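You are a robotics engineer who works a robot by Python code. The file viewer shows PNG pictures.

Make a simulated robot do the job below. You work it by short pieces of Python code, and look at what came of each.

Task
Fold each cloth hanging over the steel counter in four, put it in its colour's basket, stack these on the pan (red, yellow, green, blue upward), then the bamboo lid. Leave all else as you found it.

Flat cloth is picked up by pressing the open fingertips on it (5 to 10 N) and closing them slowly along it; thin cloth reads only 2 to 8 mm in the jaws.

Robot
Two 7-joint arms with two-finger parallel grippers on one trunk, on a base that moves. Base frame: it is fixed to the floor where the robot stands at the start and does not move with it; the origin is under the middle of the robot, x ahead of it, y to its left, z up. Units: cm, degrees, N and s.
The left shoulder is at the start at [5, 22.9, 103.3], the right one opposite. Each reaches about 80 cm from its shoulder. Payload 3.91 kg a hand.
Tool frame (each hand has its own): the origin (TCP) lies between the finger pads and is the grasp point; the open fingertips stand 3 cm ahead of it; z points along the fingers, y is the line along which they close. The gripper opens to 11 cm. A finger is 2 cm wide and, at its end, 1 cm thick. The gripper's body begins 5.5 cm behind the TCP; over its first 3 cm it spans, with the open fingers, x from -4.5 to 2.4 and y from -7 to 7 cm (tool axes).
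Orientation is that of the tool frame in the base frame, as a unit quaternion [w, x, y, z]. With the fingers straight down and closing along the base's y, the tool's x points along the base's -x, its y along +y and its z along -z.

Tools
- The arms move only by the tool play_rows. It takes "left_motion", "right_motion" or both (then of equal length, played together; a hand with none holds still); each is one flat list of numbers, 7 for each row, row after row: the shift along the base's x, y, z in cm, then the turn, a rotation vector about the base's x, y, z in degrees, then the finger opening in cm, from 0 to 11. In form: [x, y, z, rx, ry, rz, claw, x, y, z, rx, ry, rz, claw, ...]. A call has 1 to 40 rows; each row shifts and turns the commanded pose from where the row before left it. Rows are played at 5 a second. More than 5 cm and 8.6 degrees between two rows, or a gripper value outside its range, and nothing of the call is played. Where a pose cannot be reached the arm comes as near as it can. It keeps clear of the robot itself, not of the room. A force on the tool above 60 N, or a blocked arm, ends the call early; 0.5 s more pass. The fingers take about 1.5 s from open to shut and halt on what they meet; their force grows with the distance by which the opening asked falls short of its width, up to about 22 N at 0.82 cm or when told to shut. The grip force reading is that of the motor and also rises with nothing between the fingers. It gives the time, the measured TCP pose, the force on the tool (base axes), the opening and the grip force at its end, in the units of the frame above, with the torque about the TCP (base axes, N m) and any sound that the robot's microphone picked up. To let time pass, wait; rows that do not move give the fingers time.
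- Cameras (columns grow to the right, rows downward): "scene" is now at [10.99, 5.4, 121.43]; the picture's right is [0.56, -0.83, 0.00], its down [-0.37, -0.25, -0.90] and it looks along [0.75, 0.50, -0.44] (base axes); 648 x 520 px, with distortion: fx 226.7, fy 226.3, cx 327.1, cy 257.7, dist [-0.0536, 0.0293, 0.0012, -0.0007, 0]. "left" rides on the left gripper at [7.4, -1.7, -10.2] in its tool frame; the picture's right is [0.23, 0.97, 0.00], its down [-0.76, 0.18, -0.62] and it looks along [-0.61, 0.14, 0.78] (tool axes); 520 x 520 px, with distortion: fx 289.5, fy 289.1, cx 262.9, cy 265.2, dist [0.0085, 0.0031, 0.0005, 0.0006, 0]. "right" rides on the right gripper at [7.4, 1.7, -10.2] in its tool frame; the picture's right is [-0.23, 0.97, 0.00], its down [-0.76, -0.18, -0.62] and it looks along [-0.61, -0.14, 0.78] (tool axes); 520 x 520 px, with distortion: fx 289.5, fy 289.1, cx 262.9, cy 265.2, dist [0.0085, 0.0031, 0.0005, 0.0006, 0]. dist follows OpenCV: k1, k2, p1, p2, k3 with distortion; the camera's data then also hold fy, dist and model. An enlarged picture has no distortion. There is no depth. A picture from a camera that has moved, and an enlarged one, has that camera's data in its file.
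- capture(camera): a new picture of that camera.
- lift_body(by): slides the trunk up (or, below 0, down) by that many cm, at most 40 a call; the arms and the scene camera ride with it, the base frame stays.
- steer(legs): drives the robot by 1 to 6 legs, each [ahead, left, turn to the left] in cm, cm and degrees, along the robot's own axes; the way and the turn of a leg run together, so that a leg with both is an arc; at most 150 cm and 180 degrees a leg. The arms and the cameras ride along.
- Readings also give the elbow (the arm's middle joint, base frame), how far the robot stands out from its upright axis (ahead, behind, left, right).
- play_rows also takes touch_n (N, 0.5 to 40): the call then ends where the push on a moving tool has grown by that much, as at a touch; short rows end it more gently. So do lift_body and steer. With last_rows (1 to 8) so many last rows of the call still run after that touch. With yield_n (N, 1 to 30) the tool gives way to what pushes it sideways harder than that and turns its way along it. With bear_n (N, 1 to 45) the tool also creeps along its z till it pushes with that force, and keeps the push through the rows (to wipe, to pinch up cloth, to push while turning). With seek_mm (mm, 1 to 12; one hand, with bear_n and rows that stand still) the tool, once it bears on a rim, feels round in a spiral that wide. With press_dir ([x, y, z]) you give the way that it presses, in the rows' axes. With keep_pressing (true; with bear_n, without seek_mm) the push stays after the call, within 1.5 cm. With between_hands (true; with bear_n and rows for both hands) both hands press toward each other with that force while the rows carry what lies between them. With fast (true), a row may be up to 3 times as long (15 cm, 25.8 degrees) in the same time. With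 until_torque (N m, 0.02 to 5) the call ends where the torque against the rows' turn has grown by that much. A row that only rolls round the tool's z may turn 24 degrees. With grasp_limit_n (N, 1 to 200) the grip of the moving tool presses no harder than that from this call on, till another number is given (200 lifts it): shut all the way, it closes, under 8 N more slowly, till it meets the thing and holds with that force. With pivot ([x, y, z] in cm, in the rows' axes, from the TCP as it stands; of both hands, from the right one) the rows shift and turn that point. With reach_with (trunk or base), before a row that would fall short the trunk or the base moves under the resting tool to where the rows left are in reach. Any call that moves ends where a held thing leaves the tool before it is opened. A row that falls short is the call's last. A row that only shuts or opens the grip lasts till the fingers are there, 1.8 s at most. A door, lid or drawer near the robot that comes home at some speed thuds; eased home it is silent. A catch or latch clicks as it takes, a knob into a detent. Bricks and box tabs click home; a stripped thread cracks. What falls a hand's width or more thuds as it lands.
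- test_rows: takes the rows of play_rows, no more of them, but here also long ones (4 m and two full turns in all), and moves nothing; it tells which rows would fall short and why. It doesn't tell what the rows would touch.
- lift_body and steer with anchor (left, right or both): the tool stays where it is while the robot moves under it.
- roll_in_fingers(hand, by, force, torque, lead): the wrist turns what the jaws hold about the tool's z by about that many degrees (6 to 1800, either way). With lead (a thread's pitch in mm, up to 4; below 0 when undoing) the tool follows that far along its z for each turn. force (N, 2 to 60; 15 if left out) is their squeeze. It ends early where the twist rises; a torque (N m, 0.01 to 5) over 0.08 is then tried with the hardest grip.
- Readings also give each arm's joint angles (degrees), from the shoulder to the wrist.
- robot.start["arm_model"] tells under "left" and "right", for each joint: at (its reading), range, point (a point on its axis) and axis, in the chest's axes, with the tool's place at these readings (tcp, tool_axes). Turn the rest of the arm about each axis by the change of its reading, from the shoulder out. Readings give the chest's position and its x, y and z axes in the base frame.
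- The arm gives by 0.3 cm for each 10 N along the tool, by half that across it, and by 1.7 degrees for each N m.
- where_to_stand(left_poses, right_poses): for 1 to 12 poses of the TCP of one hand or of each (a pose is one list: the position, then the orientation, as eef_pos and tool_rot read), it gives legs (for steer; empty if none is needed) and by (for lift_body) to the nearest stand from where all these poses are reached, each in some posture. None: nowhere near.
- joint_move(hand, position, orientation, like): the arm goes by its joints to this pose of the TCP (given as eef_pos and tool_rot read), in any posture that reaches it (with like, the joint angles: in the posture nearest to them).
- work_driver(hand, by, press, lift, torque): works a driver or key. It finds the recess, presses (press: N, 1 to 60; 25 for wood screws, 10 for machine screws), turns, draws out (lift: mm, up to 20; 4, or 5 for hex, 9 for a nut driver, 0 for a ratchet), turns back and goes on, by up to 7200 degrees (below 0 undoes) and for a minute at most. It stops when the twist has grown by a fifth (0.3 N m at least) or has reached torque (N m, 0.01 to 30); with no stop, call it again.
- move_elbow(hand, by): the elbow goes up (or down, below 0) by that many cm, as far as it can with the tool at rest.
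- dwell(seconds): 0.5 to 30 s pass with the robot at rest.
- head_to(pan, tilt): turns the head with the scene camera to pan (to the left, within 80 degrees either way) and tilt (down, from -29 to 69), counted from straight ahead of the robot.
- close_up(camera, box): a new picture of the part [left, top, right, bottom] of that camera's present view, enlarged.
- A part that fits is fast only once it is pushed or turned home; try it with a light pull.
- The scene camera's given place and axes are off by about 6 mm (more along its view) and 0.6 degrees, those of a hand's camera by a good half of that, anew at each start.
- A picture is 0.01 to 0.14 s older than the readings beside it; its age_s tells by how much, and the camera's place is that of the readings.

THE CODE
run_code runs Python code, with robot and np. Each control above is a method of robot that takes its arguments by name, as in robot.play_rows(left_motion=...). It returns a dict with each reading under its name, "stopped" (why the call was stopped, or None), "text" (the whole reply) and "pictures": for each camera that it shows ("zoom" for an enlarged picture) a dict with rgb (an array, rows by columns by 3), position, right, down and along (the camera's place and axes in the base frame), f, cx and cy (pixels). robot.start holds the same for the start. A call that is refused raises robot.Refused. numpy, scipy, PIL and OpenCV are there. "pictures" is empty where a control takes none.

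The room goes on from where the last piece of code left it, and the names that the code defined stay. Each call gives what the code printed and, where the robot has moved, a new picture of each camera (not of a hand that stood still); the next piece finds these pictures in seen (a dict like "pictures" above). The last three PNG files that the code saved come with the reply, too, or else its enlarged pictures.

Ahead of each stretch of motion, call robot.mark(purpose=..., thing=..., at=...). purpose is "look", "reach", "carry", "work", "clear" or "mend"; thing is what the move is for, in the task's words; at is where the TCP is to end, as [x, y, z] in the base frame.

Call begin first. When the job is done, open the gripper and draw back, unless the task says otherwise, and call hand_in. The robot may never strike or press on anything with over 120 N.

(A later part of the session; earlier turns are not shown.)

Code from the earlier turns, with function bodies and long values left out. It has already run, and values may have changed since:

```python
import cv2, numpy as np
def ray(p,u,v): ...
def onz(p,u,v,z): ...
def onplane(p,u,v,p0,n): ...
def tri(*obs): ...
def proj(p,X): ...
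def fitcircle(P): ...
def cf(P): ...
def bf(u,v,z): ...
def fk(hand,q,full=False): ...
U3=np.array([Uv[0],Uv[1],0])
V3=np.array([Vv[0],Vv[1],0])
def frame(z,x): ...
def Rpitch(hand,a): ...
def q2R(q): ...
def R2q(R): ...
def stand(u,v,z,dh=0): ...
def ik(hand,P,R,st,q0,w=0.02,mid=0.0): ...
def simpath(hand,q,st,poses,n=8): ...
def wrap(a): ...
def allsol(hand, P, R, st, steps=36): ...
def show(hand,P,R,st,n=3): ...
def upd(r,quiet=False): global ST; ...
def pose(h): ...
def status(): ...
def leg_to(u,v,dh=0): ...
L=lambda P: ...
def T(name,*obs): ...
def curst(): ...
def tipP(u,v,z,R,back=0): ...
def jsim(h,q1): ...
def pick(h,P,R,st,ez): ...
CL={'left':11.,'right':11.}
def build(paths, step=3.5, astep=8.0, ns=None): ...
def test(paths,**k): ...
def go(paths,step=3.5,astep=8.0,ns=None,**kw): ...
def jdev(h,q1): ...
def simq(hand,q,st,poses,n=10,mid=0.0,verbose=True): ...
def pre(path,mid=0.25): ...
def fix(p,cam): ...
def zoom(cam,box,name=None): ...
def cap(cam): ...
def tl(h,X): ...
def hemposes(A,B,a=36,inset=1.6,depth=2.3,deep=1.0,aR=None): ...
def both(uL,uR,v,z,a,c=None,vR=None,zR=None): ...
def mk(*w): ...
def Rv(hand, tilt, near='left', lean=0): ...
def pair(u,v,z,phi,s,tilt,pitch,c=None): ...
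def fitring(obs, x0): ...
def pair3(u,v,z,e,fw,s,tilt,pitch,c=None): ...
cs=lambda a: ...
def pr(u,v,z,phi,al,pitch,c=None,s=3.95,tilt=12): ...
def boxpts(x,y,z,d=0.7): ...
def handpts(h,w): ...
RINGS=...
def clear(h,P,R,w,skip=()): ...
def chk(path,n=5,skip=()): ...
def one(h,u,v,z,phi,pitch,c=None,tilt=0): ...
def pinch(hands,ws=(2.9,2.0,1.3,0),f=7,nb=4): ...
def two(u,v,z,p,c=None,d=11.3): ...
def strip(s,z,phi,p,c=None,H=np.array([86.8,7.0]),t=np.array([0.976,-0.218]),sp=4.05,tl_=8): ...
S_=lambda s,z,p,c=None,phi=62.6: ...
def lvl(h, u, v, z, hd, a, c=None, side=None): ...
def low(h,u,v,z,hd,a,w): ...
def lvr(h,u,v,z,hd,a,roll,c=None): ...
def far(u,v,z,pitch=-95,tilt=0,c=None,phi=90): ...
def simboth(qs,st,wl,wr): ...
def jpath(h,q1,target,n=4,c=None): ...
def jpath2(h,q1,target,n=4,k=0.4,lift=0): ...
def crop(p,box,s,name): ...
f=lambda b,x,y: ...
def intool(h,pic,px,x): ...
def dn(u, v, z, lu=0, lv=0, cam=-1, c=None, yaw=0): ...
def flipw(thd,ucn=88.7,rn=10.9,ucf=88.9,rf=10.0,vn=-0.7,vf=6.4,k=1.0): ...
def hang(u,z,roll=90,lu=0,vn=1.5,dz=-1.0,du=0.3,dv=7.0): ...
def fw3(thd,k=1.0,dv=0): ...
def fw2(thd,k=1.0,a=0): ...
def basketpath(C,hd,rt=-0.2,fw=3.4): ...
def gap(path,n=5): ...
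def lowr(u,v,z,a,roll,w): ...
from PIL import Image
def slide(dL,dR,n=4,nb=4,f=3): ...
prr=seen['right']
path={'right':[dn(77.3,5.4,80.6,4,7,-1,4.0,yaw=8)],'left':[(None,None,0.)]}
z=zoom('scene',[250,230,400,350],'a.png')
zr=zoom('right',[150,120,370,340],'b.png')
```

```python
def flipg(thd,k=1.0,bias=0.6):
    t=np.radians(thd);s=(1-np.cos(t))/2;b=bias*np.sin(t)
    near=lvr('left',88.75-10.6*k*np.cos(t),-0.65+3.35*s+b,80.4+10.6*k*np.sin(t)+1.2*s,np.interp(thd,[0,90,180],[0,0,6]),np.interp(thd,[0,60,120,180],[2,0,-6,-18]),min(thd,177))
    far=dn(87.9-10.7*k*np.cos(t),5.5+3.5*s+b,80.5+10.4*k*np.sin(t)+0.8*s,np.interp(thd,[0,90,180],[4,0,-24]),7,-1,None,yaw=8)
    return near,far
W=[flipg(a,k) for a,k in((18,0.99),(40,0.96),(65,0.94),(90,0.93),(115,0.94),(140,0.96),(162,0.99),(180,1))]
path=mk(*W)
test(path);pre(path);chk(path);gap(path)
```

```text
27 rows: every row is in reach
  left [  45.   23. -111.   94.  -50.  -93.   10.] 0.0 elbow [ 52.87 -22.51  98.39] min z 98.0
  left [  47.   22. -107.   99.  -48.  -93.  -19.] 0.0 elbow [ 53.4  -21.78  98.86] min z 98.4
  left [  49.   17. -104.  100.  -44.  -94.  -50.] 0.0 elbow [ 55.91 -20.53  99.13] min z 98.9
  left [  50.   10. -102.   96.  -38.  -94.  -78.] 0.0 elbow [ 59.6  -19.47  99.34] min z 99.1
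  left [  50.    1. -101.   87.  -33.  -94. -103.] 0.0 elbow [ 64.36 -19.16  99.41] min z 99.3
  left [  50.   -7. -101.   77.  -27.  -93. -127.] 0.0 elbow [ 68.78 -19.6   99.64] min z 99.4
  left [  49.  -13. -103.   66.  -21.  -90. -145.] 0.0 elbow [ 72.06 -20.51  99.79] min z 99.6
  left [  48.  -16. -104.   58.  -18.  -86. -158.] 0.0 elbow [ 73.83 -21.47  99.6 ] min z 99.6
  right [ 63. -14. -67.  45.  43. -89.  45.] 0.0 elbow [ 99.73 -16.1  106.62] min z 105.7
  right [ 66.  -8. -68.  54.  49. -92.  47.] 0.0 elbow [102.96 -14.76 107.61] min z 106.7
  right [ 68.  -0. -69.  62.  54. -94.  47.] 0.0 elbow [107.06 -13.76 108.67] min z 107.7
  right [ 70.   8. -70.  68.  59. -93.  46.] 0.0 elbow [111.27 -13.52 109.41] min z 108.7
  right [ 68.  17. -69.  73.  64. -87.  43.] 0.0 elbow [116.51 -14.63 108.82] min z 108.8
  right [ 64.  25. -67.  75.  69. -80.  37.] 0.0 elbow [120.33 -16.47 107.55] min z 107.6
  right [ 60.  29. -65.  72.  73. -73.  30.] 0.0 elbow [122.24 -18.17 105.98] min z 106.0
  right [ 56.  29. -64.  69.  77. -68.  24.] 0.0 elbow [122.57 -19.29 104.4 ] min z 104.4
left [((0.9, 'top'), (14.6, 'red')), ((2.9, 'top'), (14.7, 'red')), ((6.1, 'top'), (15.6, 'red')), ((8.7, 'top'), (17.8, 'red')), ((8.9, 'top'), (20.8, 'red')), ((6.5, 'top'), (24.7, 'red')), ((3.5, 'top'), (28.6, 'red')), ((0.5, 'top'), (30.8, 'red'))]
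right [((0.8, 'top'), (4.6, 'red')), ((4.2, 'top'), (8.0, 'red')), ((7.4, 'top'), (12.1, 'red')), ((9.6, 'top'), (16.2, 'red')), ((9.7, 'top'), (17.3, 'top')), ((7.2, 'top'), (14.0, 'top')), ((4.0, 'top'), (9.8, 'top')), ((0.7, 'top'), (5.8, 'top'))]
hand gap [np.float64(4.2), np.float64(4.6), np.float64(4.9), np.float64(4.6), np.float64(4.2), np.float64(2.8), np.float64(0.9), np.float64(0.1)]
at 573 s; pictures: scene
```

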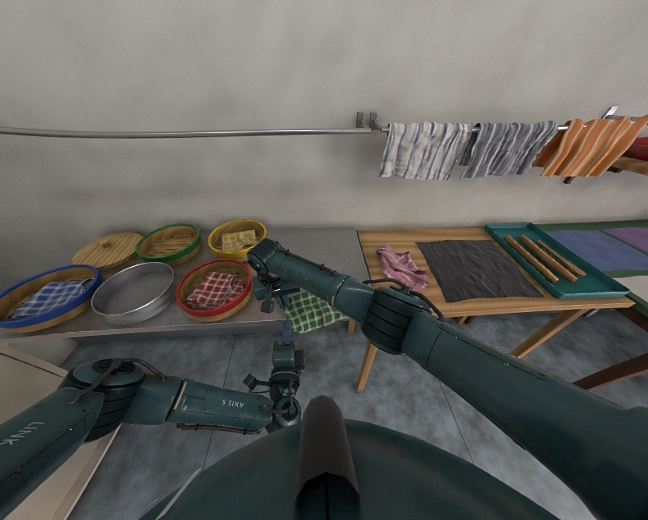

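```python
from scipy.spatial import cKDTree
def hgap(a,b):
    QL=np.vstack(handpts('left',0.4))@a[1].T+a[0];QR=np.vstack(handpts('right',0.4))@b[1].T+b[0]
    d,i=cKDTree(QL).query(QR);j=d.argmin();return round(d[j],1),cf(QR[j]).round(1)
for hd in(0,6):
  for pit in(-18,-14):
    for lv,yaw in((7,8),(7,0),(0,8),(0,0),(-4,8)):
        a=lvr('left',99.35,2.7,81.6,hd,pit,177);b=dn(98.6,9.0,81.3,-24,lv,-1,None,yaw)
        print(hd,pit,lv,yaw,hgap(a,b),clear('left',a[0],a[1],0.4))
```

```text
0 -18 7 8 (np.float64(0.4), array([101.6,  -3.6,  91.7])) [(0.4, 'top'), (30.6, 'red')]
0 -18 7 0 (np.float64(0.6), array([101.4,  -3.3,  91.8])) [(0.4, 'top'), (30.6, 'red')]
0 -18 0 8 (np.float64(2.0), array([102.1,  -2.3,  92.9])) [(0.4, 'top'), (30.6, 'red')]
0 -18 0 0 (np.float64(2.2), array([101.9,  -2. ,  93. ])) [(0.4, 'top'), (30.6, 'red')]
0 -18 -4 8 (np.float64(3.0), array([102.4,  -1.5,  93.5])) [(0.4, 'top'), (30.6, 'red')]
0 -14 7 8 (np.float64(0.9), array([101.6,  -3.6,  91.7])) [(0.4, 'top'), (30.7, 'red')]
0 -14 7 0 (np.float64(1.1), array([102. ,  -3.3,  91.5])) [(0.4, 'top'), (30.7, 'red')]
0 -14 0 8 (np.float64(2.7), array([102.1,  -2.3,  92.9])) [(0.4, 'top'), (30.7, 'red')]
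0 -14 0 0 (np.float64(2.9), array([102.5,  -2. ,  92.7])) [(0.4, 'top'), (30.7, 'red')]
0 -14 -4 8 (np.float64(3.7), array([102.4,  -1.5,  93.5])) [(0.4, 'top'), (30.7, 'red')]
6 -18 7 8 (np.float64(0.1), array([102.1,  -3.5,  91.4])) [(0.4, 'top'), (31.5, 'red')]
6 -18 7 0 (np.float64(0.3), array([102. ,  -3.3,  91.5])) [(0.4, 'top'), (31.5, 'red')]
6 -18 0 8 (np.float64(1.7), array([102.7,  -2.2,  92.6])) [(0.4, 'top'), (31.5, 'red')]
6 -18 0 0 (np.float64(1.8), array([102.5,  -2. ,  92.7])) [(0.4, 'top'), (31.5, 'red')]
6 -18 -4 8 (np.float64(2.7), array([102.9,  -1.4,  93.3])) [(0.4, 'top'), (31.5, 'red')]
6 -14 7 8 (np.float64(0.7), array([102.1,  -3.5,  91.4])) [(0.4, 'top'), (31.6, 'red')]
6 -14 7 0 (np.float64(0.8), array([102.5,  -3.3,  91.3])) [(0.4, 'top'), (31.6, 'red')]
6 -14 0 8 (np.float64(2.4), array([102.7,  -2.2,  92.6])) [(0.4, 'top'), (31.6, 'red')]
6 -14 0 0 (np.float64(2.5), array([103.1,  -2. ,  92.4])) [(0.4, 'top'), (31.6, 'red')]
6 -14 -4 8 (np.float64(3.4), array([102.9,  -1.4,  93.3])) [(0.4, 'top'), (31.6, 'red')]
at 573 s; pictures: none, as the robot has not moved
```

```python
def flipg(thd,k=1.0,bias=0.6):
    t=np.radians(thd);s=(1-np.cos(t))/2;b=bias*np.sin(t)
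    near=lvr('left',88.75-10.6*k*np.cos(t),-0.65+3.35*s+b,80.4+10.6*k*np.sin(t)+1.2*s,np.interp(thd,[0,90,180],[0,0,4]),np.interp(thd,[0,60,120,180],[2,0,-6,-15]),min(thd,177))
    far=dn(87.9-10.7*k*np.cos(t),5.5+3.5*s+b,80.5+10.4*k*np.sin(t)+0.8*s,np.interp(thd,[0,90,180],[4,0,-24]),np.interp(thd,[0,90,180],[7,5,-1]),-1,None,yaw=8)
    return near,far
W=[flipg(a,k) for a,k in((18,0.99),(40,0.96),(65,0.94),(90,0.93),(115,0.94),(140,0.96),(162,0.99),(180,1))]
gap(mk(*W))
path=mk(*W[:4])
robot.mark(purpose='work',thing='green cloth',at=list(map(float,W[-1][0][0])))
r=go(path)
print(r['stopped'])
status()
z=zoom('scene',[250,230,400,350],'a.png')
```

```text
hand gap [np.float64(4.2), np.float64(4.8), np.float64(4.9), np.float64(4.7), np.float64(4.7), np.float64(4.4), np.float64(3.2), np.float64(2.8)]
None
t 576.3 robot [ 86.35 -47.67 119.52] hd 0.2
left tcp [88.75 -1.33 90.99] tip [88.74  1.67 90.82] w 0.32 gf 9.4 F [0.8, -0.2, -0.7] q [64.8, 4.6, -118.5, 95.9, -21.8, -102.2, -63.6] el [ 62.39 -15.15 105.49]
right tcp [88.04  7.54 93.3 ] tip [88.06  7.8  90.31] w 0.22 gf 21.7 F [-1.7, -0.9, 0.2] q [62.3, 2.9, -55.2, 65.3, 45.9, -101.1, 39.3] el [108.91 -14.78 106.1 ]
at 576 s; pictures: scene, right, left, a.png
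```

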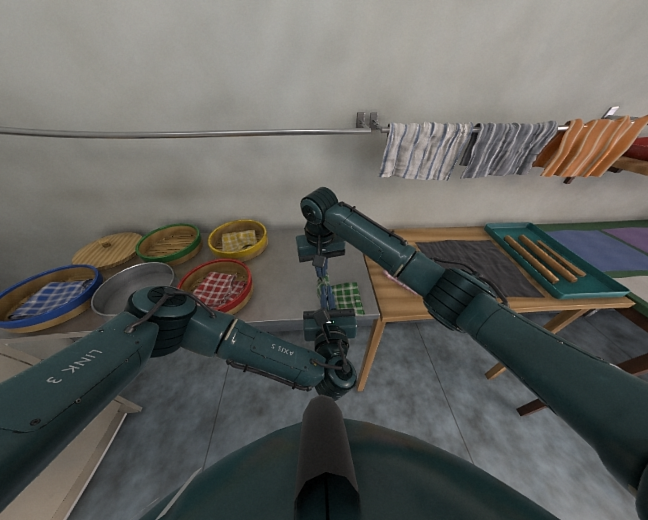

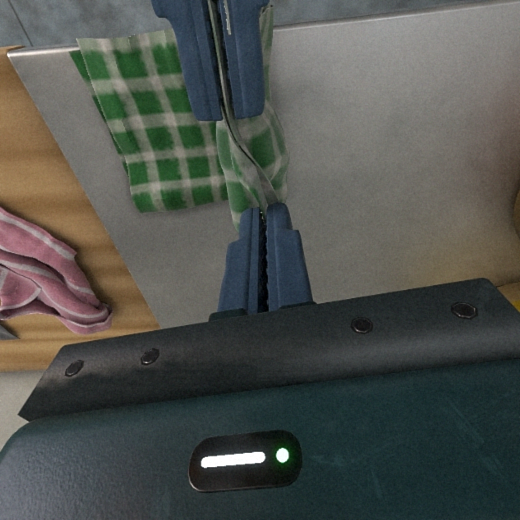

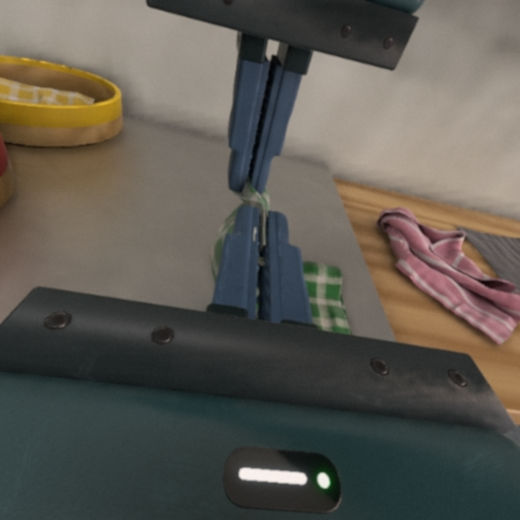

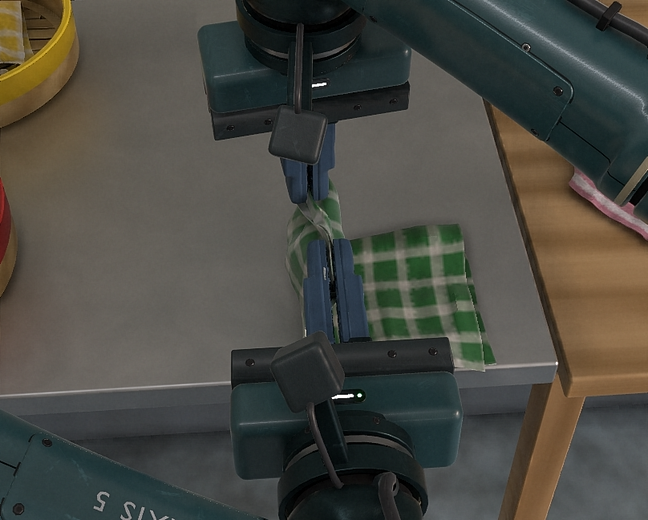

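```python
for nm,(x,y,zz) in dict(hemU=(485,371,80.4),hemL=(496,363,80.1),cr=(460,224,81.0),crm=(352,240,81)).items():
    print(nm, cf(onz(z,x,y,zz)).round(2))
prr=seen['right']
for nm,(x,y,zz) in dict(hemU=(77,38,80.4),hemL=(70,52,80.1),cr=(135,212,81.0),cor=(8,54,80)).items():
    print(nm, cf(onz(prr,x,y,zz)).round(2))
zr=zoom('right',[40,0,320,280],'b.png')
```

```text
hemU [99.14 -0.51 80.4 ]
hemL [100.05   0.25  80.1 ]
cr [99.5  11.87 81.  ]
crm [91.31 10.85 81.  ]
hemU [98.76  0.45 80.4 ]
hemL [99.72  1.1  80.1 ]
cr [99.77 12.37 81.  ]
cor [103.7    0.92  80.  ]
at 576 s; pictures: b.png
```

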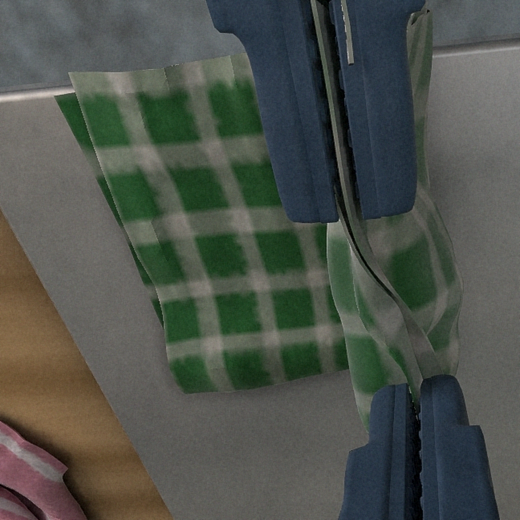

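```python
def flipg2(thd,k=1.0,bias=0.6):
    t=np.radians(thd);s=(1-np.cos(t))/2;b=bias*np.sin(t)
    near=lvr('left',88.75-10.0*k*np.cos(t),-0.65+3.95*s+b*0.5,80.4+10.5*k*np.sin(t)+1.2*s,np.interp(thd,[0,90,180],[0,0,3]),np.interp(thd,[0,60,120,180],[2,0,-7,-16]),min(thd,177))
    far=dn(87.9-10.4*k*np.cos(t),5.5+4.0*s+b*0.5,80.5+10.3*k*np.sin(t)+0.8*s,np.interp(thd,[0,90,180],[4,0,-24]),np.interp(thd,[0,90,180],[7,5,-1]),-1,None,yaw=6)
    return near,far
W=[flipg2(a,k) for a,k in((115,0.95),(140,0.97),(162,0.99),(180,1))]
path=mk(*W);test(path);chk(path);gap(path)
robot.mark(purpose='work',thing='green cloth',at=list(map(float,W[-1][0][0])))
r=go(path)
print(r['stopped'])
status()
z=zoom('scene',[250,230,400,350],'a.png')
zl=zoom('left',[130,100,370,340]);zr=zoom('right',[140,80,400,340])
Image.fromarray(np.hstack([zl['rgb'],zr['rgb']])).save('b.png')
```

```text
13 rows: every row is in reach
left [((8.9, 'top'), (20.8, 'red')), ((6.5, 'top'), (24.2, 'red')), ((3.4, 'top'), (27.9, 'red')), ((0.4, 'top'), (29.7, 'red'))]
right [((9.7, 'top'), (17.4, 'top')), ((7.3, 'top'), (14.1, 'top')), ((4.0, 'top'), (10.0, 'top')), ((0.8, 'top'), (6.1, 'top'))]
hand gap [np.float64(4.6), np.float64(4.3), np.float64(3.1), np.float64(2.8)]
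None
t 579.6 robot [ 86.36 -47.66 119.63] hd 0.2
left tcp [98.86  0.43 82.43] tip [98.72  3.31 81.6 ] w 0.31 gf 9.4 F [1.5, 0.0, -0.3] q [57.1, -16.9, -119.0, 61.1, -5.5, -86.1, -148.0] el [ 73.91 -18.78 103.  ]
right tcp [99.52  9.53 84.03] tip [98.28  9.48 81.3 ] w 0.2 gf 21.5 F [-2.3, -0.8, 0.9] q [50.4, 17.0, -40.9, 55.8, 63.4, -84.7, 14.7] el [116.8  -18.62 101.7 ]
at 580 s; pictures: scene, right, left, a.png, b.png
```

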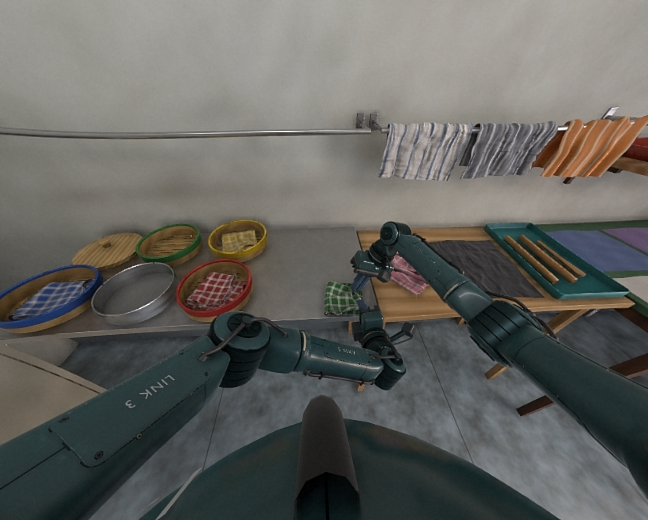

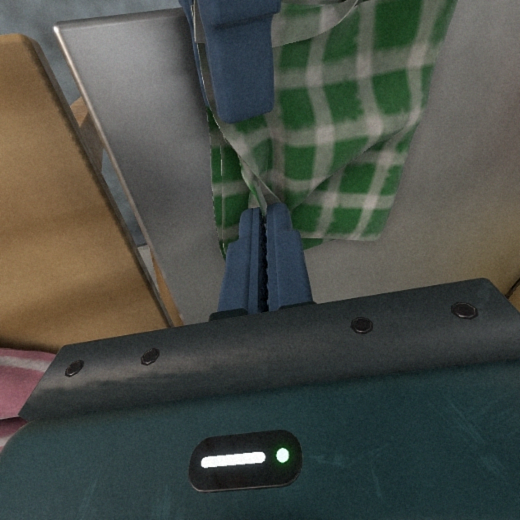

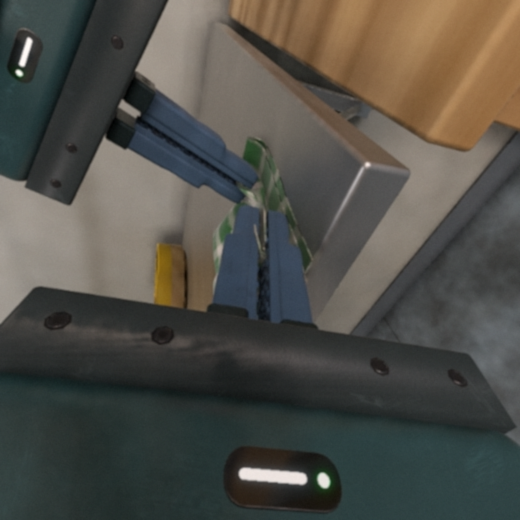

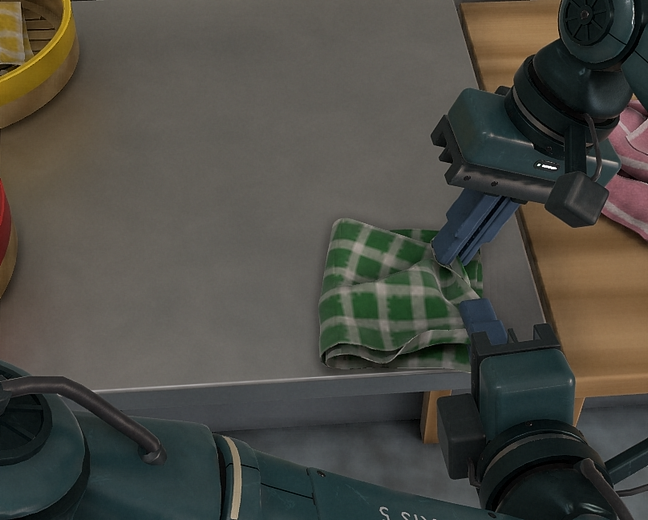

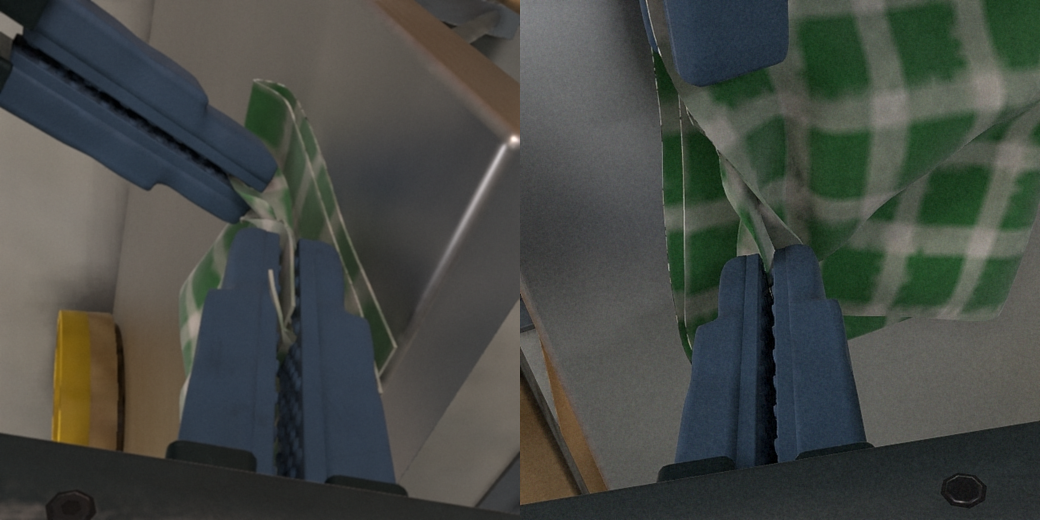

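```python
path=mk((lvr('left',98.9,3.4,81.45,2,-19,177),dn(98.7,9.3,80.9,-24,-2,-1,None,yaw=6)))
gap(path)
robot.mark(purpose='work',thing='green cloth',at=list(map(float,lvr('left',98.9,0.5,81.3,2,-19,177)[0])))
r=go(path)
def slide(dL,dR,n=4,nb=4,f=3,**kw):
    m={}
    for h,d in(('left',dL),('right',dR)):
        if d is None: continue
        D=(d[0]*U3+d[1]*V3)/n
        m[h+'_motion']=[0,0,0,0,0,0,CL[h]]*nb+[*map(float,D),0,0,0,CL[h]]*n
    return upd(robot.play_rows(**m,bear_n=f,press_dir=[0,0,-1],**kw))
r=slide((0,-3.0),(0,-3.0),keep_pressing=True)
print(r['stopped'])
status()
z=zoom('scene',[280,250,400,346],'a.png')
zl=zoom('left',[130,100,370,340]);zr=zoom('right',[140,0,460,320])
Image.fromarray(np.hstack([zl['rgb'],zr['rgb']])).save('b.png')
```

```text
hand gap [np.float64(2.2)]
None
t 582.3 robot [ 86.35 -47.67 119.63] hd 0.2
left tcp [99.01 -2.48 82.17] tip [98.9   0.35 81.2 ] w 0.31 gf 9.2 F [0.5, -0.8, 2.0] q [56.6, -15.8, -118.5, 67.2, -4.3, -89.6, -148.6] el [ 73.31 -18.8  102.7 ]
right tcp [99.82  6.48 83.62] tip [98.61  6.38 80.88] w 0.2 gf 22.2 F [-0.6, -0.5, 2.5] q [45.3, 20.8, -40.5, 66.4, 63.2, -86.3, 18.9] el [118.85 -20.74 100.  ]
at 582 s; pictures: scene, right, left, a.png, b.png
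```

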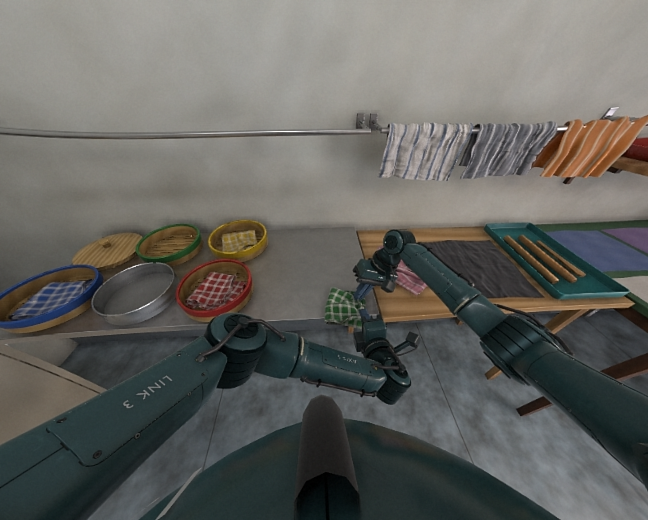

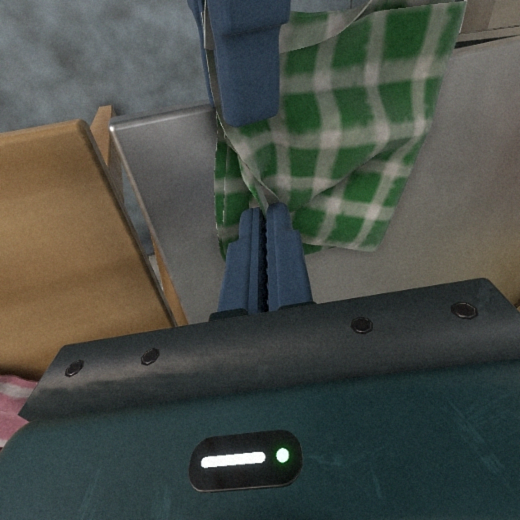

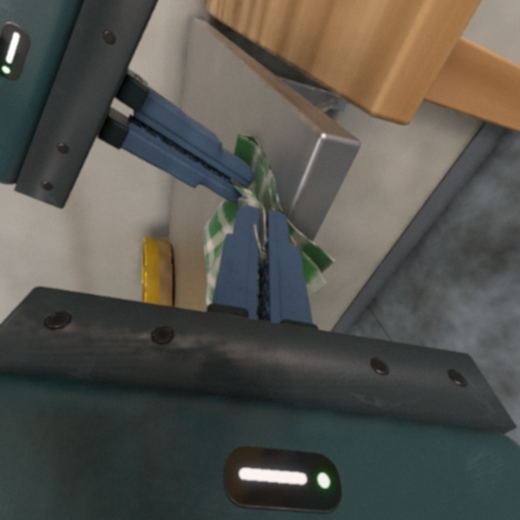

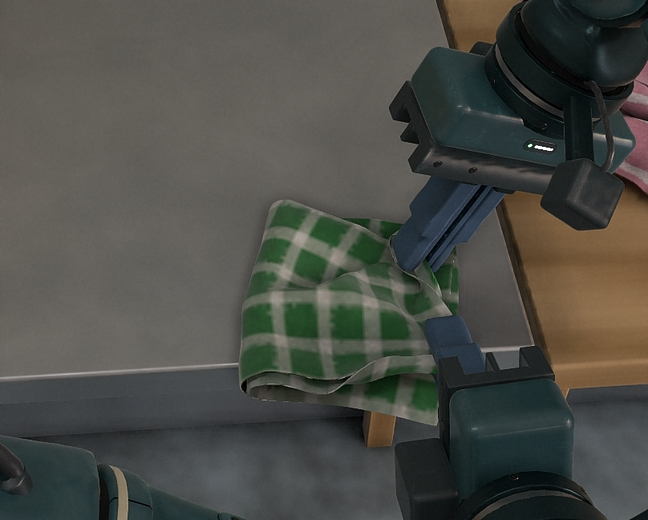

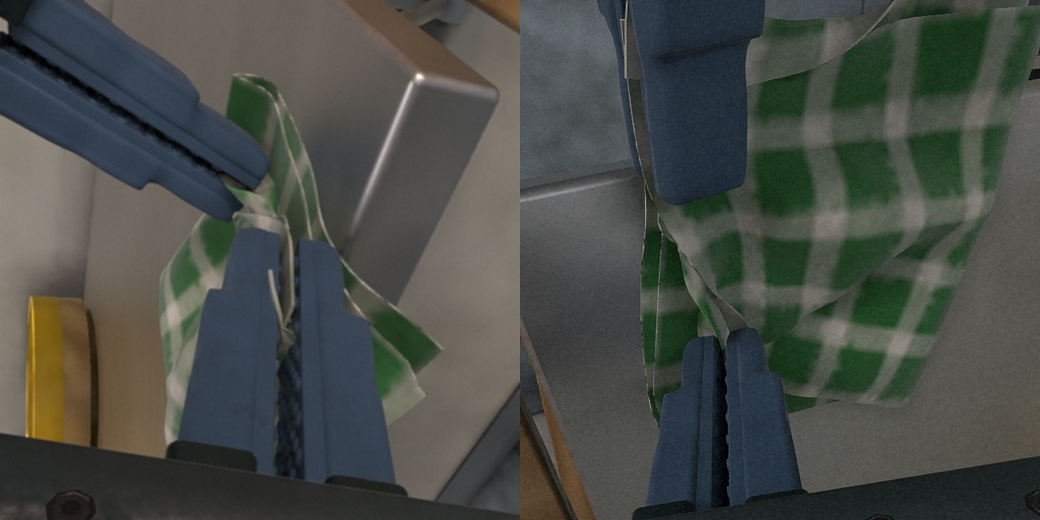

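```python
def bpath(C,hd,roll,rt=0.0,fw=3.4):
    f=np.radians(hd);F=np.array([-np.sin(f),np.cos(f)]);Rr=np.array([np.cos(f),np.sin(f)]);C=np.array(C[:2]);o=[]
    for s,z,a in((12.0,96,-14),(12.0,92.8,-15),(7.3,89.7,-27),(2.8,86.7,-42),(-0.6,84.4,-51),(-fw+0.6,82.7,-56)):
        p=C+s*F-rt*Rr;o.append(lvr('left',p[0],p[1],z,hd,a,roll))
    return o
G=RINGS['green']
for hd,roll,sts in((65,0,[(86,-28,120),(76,-28,120),(66,-28,120)]),(-70,177,[(32,-28,120),(36,-28,120)]),(-70,0,[(32,-28,120)])):
    bp=bpath(G,hd,roll)
    vmax=max(cf(np.vstack(handpts('left',0.4))@R.T+P)[:,1].max() for P,R,c in bp)
    print('hd',hd,'roll',roll,'vmax',round(vmax,1),[clear('left',P,R,0.4) for P,R,c in bp[2:]])
    for s in sts:
        print(' stand',s)
        for i in(1,5): show('left',bp[i][0],bp[i][1],stand(*s),2)
```

```text
hd 65 roll 0 vmax 38.6 [[(4.1, 'green'), (4.0, 'green')], [(5.8, 'top'), (1.7, 'green')], [(3.6, 'top'), (1.4, 'green')], [(2.0, 'top'), (1.4, 'yellow')]]
 stand (86, -28, 120)
   1 15 [(21, [75, 7, 118, 32, -34, 27, -151], [58, 6, 111]), (20, [77, 8, 127, 32, -48, 28, -146], [57, 6, 112])]
   -1 28 [(30, [51, 23, -4, 32, -58, -48, -6], [51, 0, 103]), (30, [51, 25, -14, 32, -49, -50, -4], [50, 0, 104])]
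   1 19 [(22, [45, -1, 37, 59, 135, 69, 126], [62, 0, 99]), (22, [42, 4, 29, 59, 142, 72, 130], [60, -1, 98])]
   -1 28 [(49, [73, 46, -98, 59, 53, -65, 5], [42, -1, 113]), (46, [66, 46, -85, 59, 45, -69, 2], [42, -2, 111])]
 stand (76, -28, 120)
   1 19 [(16, [83, 31, -130, 50, -148, 71, -146], [38, 4, 115]), (14, [82, -9, 125, 50, -49, 30, -139], [56, 7, 114])]
   -1 28 [(46, [45, 24, -28, 50, -39, -69, -4], [41, -1, 101]), (44, [48, 28, -38, 50, -31, -71, 0], [40, -1, 102])]
   1 17 [(19, [37, -4, 19, 67, 140, 79, 139], [55, -3, 97]), (17, [89, 33, -129, 67, -112, 62, -155], [37, 4, 118])]
   -1 23 [(42, [77, 38, -105, 67, 54, -72, 19], [35, 2, 114]), (39, [70, 39, -93, 67, 46, -76, 15], [35, 1, 111])]
 stand (66, -28, 120)
   1 15 [(15, [82, 24, -124, 55, -149, 84, -146], [32, 6, 115]), (13, [86, 21, -134, 55, -141, 81, -142], [33, 6, 117])]
   -1 24 [(36, [43, 14, -27, 55, -46, -79, -5], [36, -1, 99]), (33, [42, 10, -18, 55, -54, -75, -8], [38, -1, 98])]
   1 14 [(24, [86, 25, -122, 68, -115, 72, -148], [32, 6, 117]), (21, [80, 27, -111, 68, -122, 77, -151], [31, 5, 114])]
   -1 18 [(36, [80, 27, -111, 68, 58, -77, 29], [31, 5, 114]), (33, [74, 28, -100, 68, 50, -82, 26], [30, 4, 112])]
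hd -70 roll 177 vmax 38.3 [[(4.1, 'green'), (3.9, 'green')], [(5.8, 'top'), (1.7, 'green')], [(3.6, 'top'), (1.4, 'green')], [(2.0, 'top'), (1.8, 'green')]]
 stand (32, -28, 120)
   1 14 [(20, [78, 1, -122, 40, 36, 33, 152], [10, 7, 113]), (16, [81, -1, -131, 40, 49, 36, 148], [11, 7, 114])]
   -1 15 [(25, [59, 2, -64, 40, 130, -36, 7], [10, 4, 105]), (23, [56, 0, -55, 40, 118, -39, 10], [11, 3, 104])]
   1 16 [(42, [67, 19, -86, 60, -87, 47, -124], [1, 5, 109]), (42, [72, 19, -96, 60, -78, 42, -125], [1, 6, 111])]
   -1 17 [(42, [67, 19, -86, 60, 93, -47, 56], [1, 5, 109]), (42, [72, 19, -96, 60, 102, -42, 55], [1, 6, 111])]
 stand (36, -28, 120)
   1 14 [(23, [80, 7, -124, 46, 40, 35, 148], [11, 7, 114]), (18, [77, 9, -115, 46, 26, 33, 154], [10, 7, 112])]
   -1 16 [(32, [58, 9, -65, 46, 132, -37, 8], [10, 4, 104]), (30, [55, 7, -56, 46, 120, -40, 11], [11, 3, 103])]
   1 16 [(44, [62, 23, -77, 63, -92, 52, -128], [3, 3, 107]), (44, [68, 24, -87, 63, -83, 47, -128], [2, 4, 109])]
   -1 18 [(47, [68, 24, -87, 63, 97, -47, 52], [2, 4, 109]), (47, [74, 24, -98, 63, 107, -42, 50], [2, 5, 111])]
hd -70 roll 0 vmax 43.0 [[(4.1, 'green'), (4.0, 'green')], [(5.8, 'top'), (1.7, 'green')], [(3.6, 'top'), (1.4, 'green')], [(2.0, 'top'), (1.8, 'green')]]
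 stand (32, -28, 120)
   1 17 [(27, [69, 4, -93, 40, -8, 31, -12], [9, 6, 109]), (27, [65, 4, -83, 40, -23, 32, -6], [9, 5, 107])]
   -1 9 [(20, [78, 1, -122, 40, -144, -33, 149], [10, 7, 113]), (16, [81, -1, -131, 40, -131, -36, 145], [11, 7, 114])]
   1 16 [(42, [67, 19, -86, 60, -87, 47, 53], [1, 5, 109]), (42, [72, 19, -96, 60, -78, 42, 52], [1, 6, 111])]
   -1 17 [(42, [67, 19, -86, 60, 93, -47, -127], [1, 5, 109]), (42, [72, 19, -96, 60, 102, -42, -128], [1, 6, 111])]
at 582 s; pictures: none, as the robot has not moved
```

```python
p1={'left':[lvr('left',98.9,-0.5,82.1,2,-17,177,2.2),lvr('left',98.6,-5.0,81.0,0,-9,177,2.8)]}
p2={'left':[lvr('left',97.6,-6.0,80.0,-2,-3,120,4.0),lvr('left',96.4,-5.8,79.3,-5,0,60,5.4),low('left',95.4,-4.8,75.6,-8,0,6.8)]}
allp={'left':p1['left']+p2['left']}
pre(allp);gap({'left':allp['left'],'right':[(None,None,None)]*5})
robot.mark(purpose='reach',thing='green cloth',at=list(map(float,p2['left'][-1][0])))
r=go(p1,step=1.6,ns=[3,3]);print(r['stopped'])
r=go(p2,astep=16,fast=True);print(r['stopped'])
status()
z=zoom('scene',[280,260,400,356],'a.png')
zl=zoom('left',[130,100,370,340],'b.png')
```

```text
left [  54.  -15. -116.   69.  -10.  -92. -151.] 0.0 elbow [ 72.69 -19.32 101.7 ] min z 101.7
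  left [  47.  -14. -120.   69.  -23.  -98. -149.] 0.0 elbow [ 72.48 -21.99  98.56] min z 98.6
  left [  34.   -9. -109.   66.  -47.  -93.  -97.] 0.0 elbow [ 69.76 -26.35  94.14] min z 94.1
  left [ 27.  -4. -99.  66. -63. -84. -38.] 0.0 elbow [ 67.26 -29.34  91.95] min z 91.9
  left [ 23.   0. -91.  69. -71. -76.  21.] 0.0 elbow [ 65.12 -30.95  91.  ] min z 91.0
hand gap [np.float64(2.5), np.float64(4.0), np.float64(9.2), np.float64(11.0), np.float64(9.9)]
None
None
t 587.2 robot [ 86.36 -47.66 119.51] hd 0.2
left tcp [95.01 -7.74 79.05] tip [95.42 -4.77 79.06] w 6.82 gf 0.1 F [-0.8, -1.0, 0.2] q [27.6, -0.4, -98.7, 68.9, -64.4, -80.6, 23.0] el [ 65.41 -28.74  91.89]
right tcp [99.83  6.48 83.61] tip [98.62  6.38 80.87] w 0.2 gf 21.7 F [-0.5, -0.1, 2.9] q [45.3, 20.9, -40.5, 66.5, 63.3, -86.5, 19.0] el [118.84 -20.75  99.91]
at 587 s; pictures: scene, left, a.png, b.png
```

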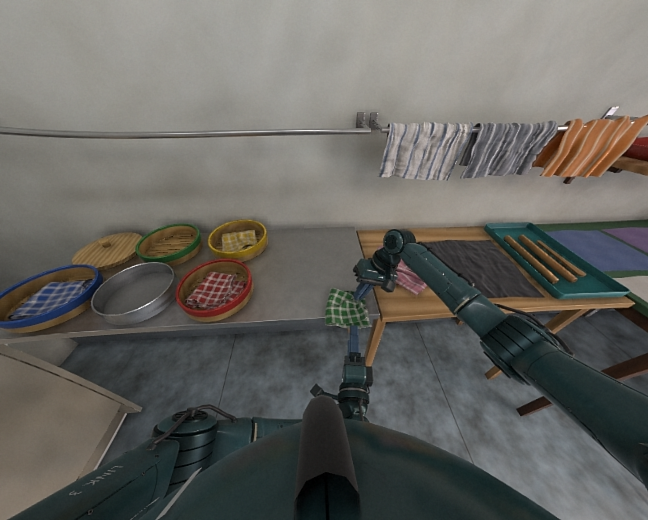

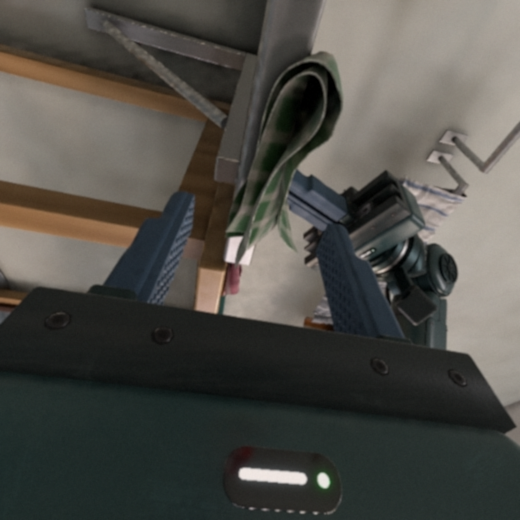

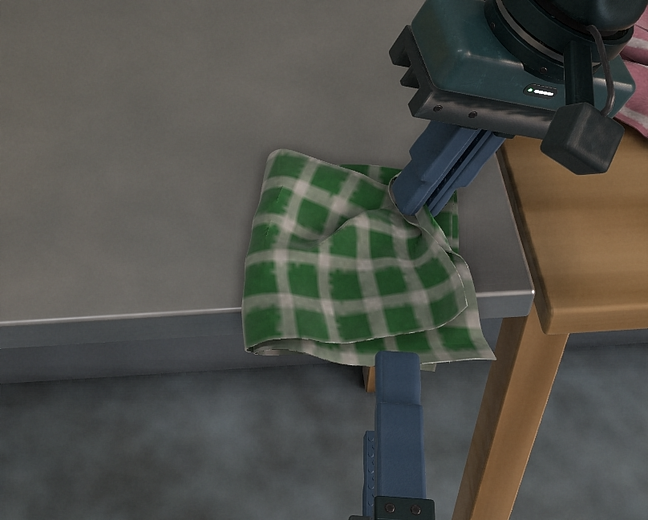

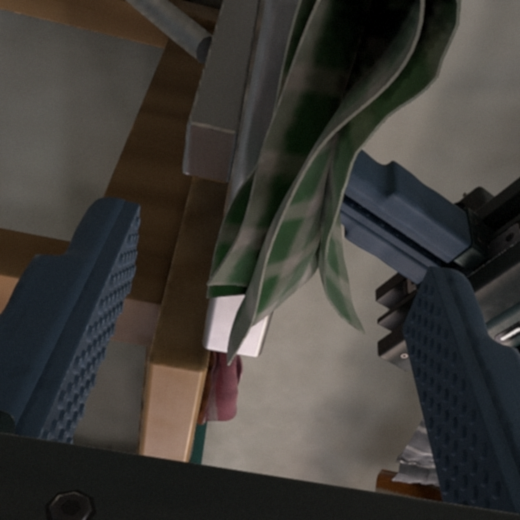

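```python
for nm,(x,y) in dict(top_mid=(400,336),top_cor=(466,305),second_cor=(495,359),second=(365,366),low_cor=(436,371),foldcor=(246,351),far=(275,151)).items():
    print(nm,[cf(onz(z,x,y,zz)).round(1).tolist() for zz in(78,79,80,81,82)])
T('topcor',(z,466,305),(zl,362,332));T('second',(z,495,359),(zl,228,364));T('low',(z,436,371),(zl,208,297))
```

```text
top_mid [[97.0, -0.9, 78.0], [96.8, -1.5, 79.0], [96.6, -2.1, 80.0], [96.4, -2.8, 81.0], [96.2, -3.4, 82.0]]
top_cor [[100.9, 0.7, 78.0], [100.6, 0.1, 79.0], [100.4, -0.5, 80.0], [100.1, -1.2, 81.0], [99.9, -1.8, 82.0]]
second_cor [[101.7, -2.6, 78.0], [101.5, -3.2, 79.0], [101.2, -3.8, 80.0], [100.9, -4.4, 81.0], [100.7, -5.0, 82.0]]
second [[94.8, -2.6, 78.0], [94.7, -3.1, 79.0], [94.6, -3.7, 80.0], [94.4, -4.3, 81.0], [94.3, -4.9, 82.0]]
low_cor [[98.5, -3.1, 78.0], [98.3, -3.7, 79.0], [98.1, -4.3, 80.0], [97.9, -4.8, 81.0], [97.7, -5.4, 82.0]]
foldcor [[88.7, -1.3, 78.0], [88.6, -1.9, 79.0], [88.6, -2.5, 80.0], [88.6, -3.1, 81.0], [88.5, -3.7, 82.0]]
far [[91.3, 12.4, 78.0], [91.2, 11.5, 79.0], [91.2, 10.7, 80.0], [91.1, 9.8, 81.0], [91.0, 9.0, 82.0]]
topcor [99.56 -2.01 82.55] [0.24, 0.24]
second [101.44  -2.72  78.52] [0.25, 0.25]
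low [98.55 -2.74 77.49] [0.09, 0.09]
at 587 s; pictures: none, as the robot has not moved
```

```python
path={'left':[low('left',95.3,-0.8,76.3,-8,0,6.8),low('left',95.3,-0.7,79.4,-8,0,4.2),low('left',95.3,-0.65,79.9,-8,0,1.8),lvl('left',95.3,-0.65,80.15,-8,0,0)]}
robot.mark(purpose='reach',thing='green cloth',at=list(map(float,path['left'][-1][0])))
r=go(path,step=1.5,ns=[3,3,2,2]);print(r['stopped'])
status()
z=zoom('scene',[280,260,400,356],'a.png')
zl=zoom('left',[130,100,370,340],'b.png')
```

```text
None
t 589.5 robot [ 86.36 -47.66 119.51] hd 0.2
left tcp [94.83 -3.6  80.15] tip [95.26 -0.63 80.14] w 0.31 gf 22.0 F [-0.7, -0.9, -0.2] q [31.0, -0.2, -95.6, 67.6, -62.2, -75.6, 22.4] el [ 65.25 -27.    92.89]
right tcp [99.82  6.48 83.6 ] tip [98.61  6.38 80.86] w 0.2 gf 22.0 F [-0.7, -0.3, 2.9] q [45.3, 20.9, -40.5, 66.5, 63.3, -86.5, 19.0] el [118.84 -20.75  99.91]
at 590 s; pictures: scene, left, a.png, b.png
```

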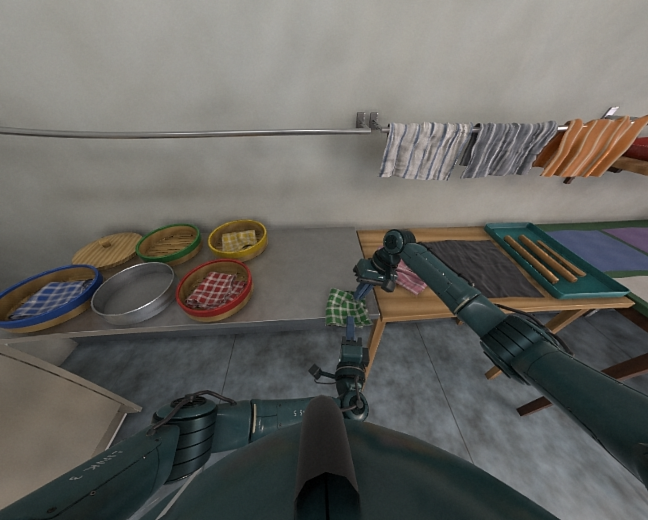

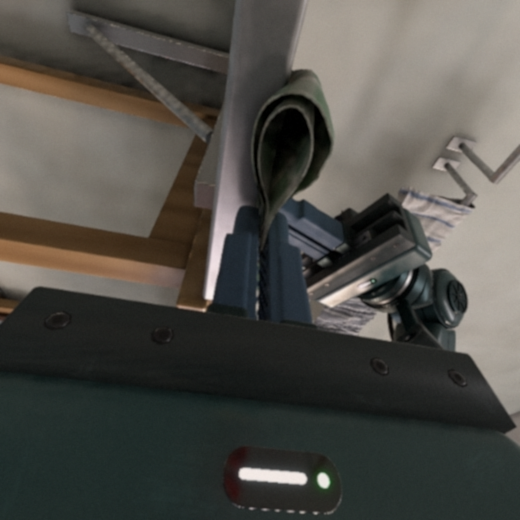

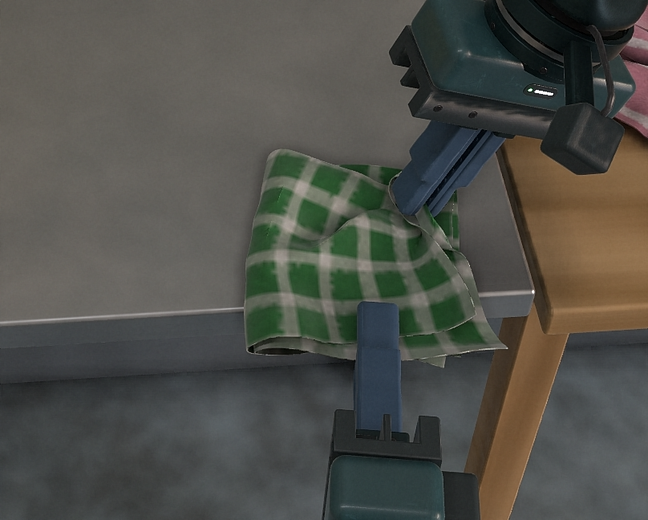

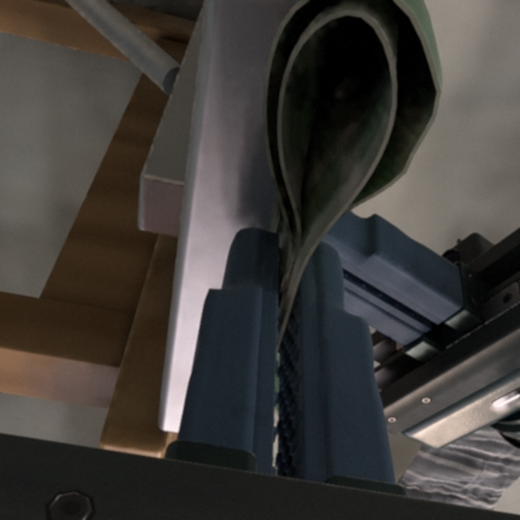

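```python
N=(None,None,None)
path={'right':[dn(98.9,6.4,81.6,-24,-2,-1,2.4,yaw=6),dn(101.5,6.2,87,-20,0,-1,3.0,yaw=5),dn(107,0,94,-10,5,-1,3.4,yaw=2),dn(112,-6,98,0,8,-1,3.6),dn(113,-7.5,99,0,8,-1,3.6)],
      'left':[N,N,lvl('left',93,1.0,88,-2,-6),lvl('left',82,6,96,22,-11),lvl('left',62,12,98,50,-14)]}
test(path);pre(path);chk(path);gap(path)
```

```text
17 rows: every row is in reach
  right [ 47.  22. -42.  67.  66. -86.  20.] 0.0 elbow [119.55 -20.58 100.51] min z 100.0
  right [ 50.  28. -44.  77.  68. -91.  27.] 0.0 elbow [122.43 -20.28 102.81] min z 100.7
  right [ 52.  44. -45. 103.  70. -99.  44.] 0.0 elbow [129.42 -23.54 106.15] min z 103.0
  right [  56.   57.  -49.  120.   73. -104.   53.] 0.0 elbow [134.26 -27.05 110.56] min z 106.5
  right [  60.   62.  -53.  123.   78. -101.   54.] 0.0 elbow [135.76 -28.5  112.75] min z 110.8
  left [ 29.  -0. -93.  68. -64. -74.  22.] 0.0 elbow [ 65.22 -27.67  92.46] min z 92.5
  left [ 28.   0. -91.  68. -66. -73.  21.] 0.0 elbow [ 65.19 -28.26  92.13] min z 92.1
  left [ 29.   4. -81.  88. -55. -77.  -0.] 0.0 elbow [ 62.98 -27.38  92.55] min z 92.2
  left [ 32.   4. -64.  96. -48. -94. -15.] 0.0 elbow [ 63.09 -25.53  93.69] min z 92.6
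  left [ 37.  11. -43.  88. -45. -98. -16.] 0.0 elbow [ 58.88 -23.32  95.71] min z 93.8
right [((0.5, 'top'), (5.8, 'top')), ((1.8, 'top'), (7.6, 'top')), ((7.6, 'top'), (14.2, 'top')), ((14.5, 'top'), (22.4, 'top')), ((46.4, 'red'), (45.7, 'red'))]
left [((-1.0, 'top'), (23.3, 'red')), ((-1.0, 'top'), (23.3, 'red')), ((0.6, 'top'), (22.3, 'red')), ((8.2, 'top'), (15.2, 'top')), ((10.7, 'red'), (8.0, 'red'))]
hand gap [np.float64(5.8), np.float64(5.9), np.float64(7.5), np.float64(10.4), np.float64(12.0)]
at 590 s; pictures: scene
```

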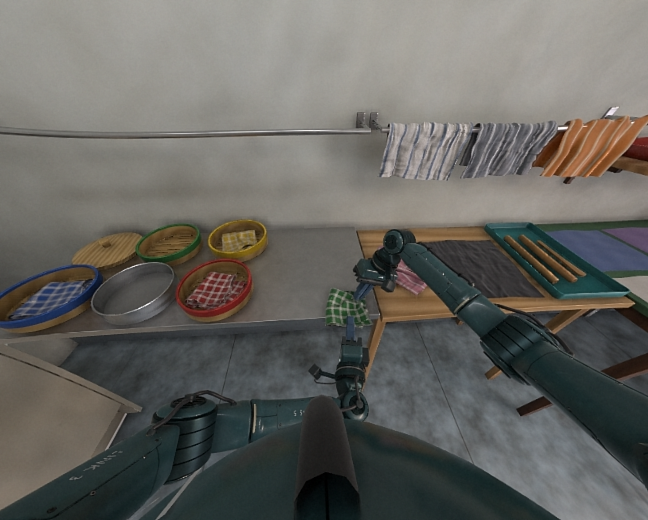

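```python
pr1={'right':[dn(98.9,6.4,81.6,-24,-2,-1,2.4,yaw=6),dn(101.5,6.2,87,-20,0,-1,3.0,yaw=5)]}
robot.mark(purpose='clear',thing='green cloth',at=list(map(float,pr1['right'][-1][0])))
r=go(pr1,step=2.5,ns=[3,0]);print(r['stopped'])
path={'right':[dn(105,3,92,-13,4,-1,3.4,yaw=3),dn(109,-1,96,-6,7,-1,3.4,yaw=1),dn(111,-3,98,-2,9,-1,3.6),dn(113,-5,99,0,10,-1,3.6)],
      'left':[lvl('left',94.8,-0.2,86,-6,-4),lvl('left',91,3,93,4,-9),lvl('left',80,7,97.5,25,-12),lvl('left',60,12,98,52,-14)]}
robot.mark(purpose='carry',thing='green cloth',at=list(map(float,path['left'][-1][0])))
r=go(path,step=[2.2,3,3.5,3.5]);print(r['stopped'])
status()
z=zoom('scene',[170,200,320,320],'a.png')
```

```text
None
None
t 595.3 robot [ 86.36 -47.66 119.53] hd 0.2
left tcp [62.24 10.18 98.69] tip [59.94 11.96 97.98] w 0.31 gf 22.5 F [-0.1, -1.1, 0.2] q [42.7, 17.7, -52.2, 87.7, -35.1, -103.8, -9.6] el [ 55.27 -21.53  98.29]
right tcp [112.98  -5.53 101.93] tip [113.    -4.99  98.98] w 3.41 gf 0.0 F [-0.3, 0.1, -0.5] q [54.8, 57.4, -45.4, 119.7, 71.8, -104.5, 50.5] el [134.37 -27.3  110.4 ]
at 596 s; pictures: scene, right, left, a.png
```

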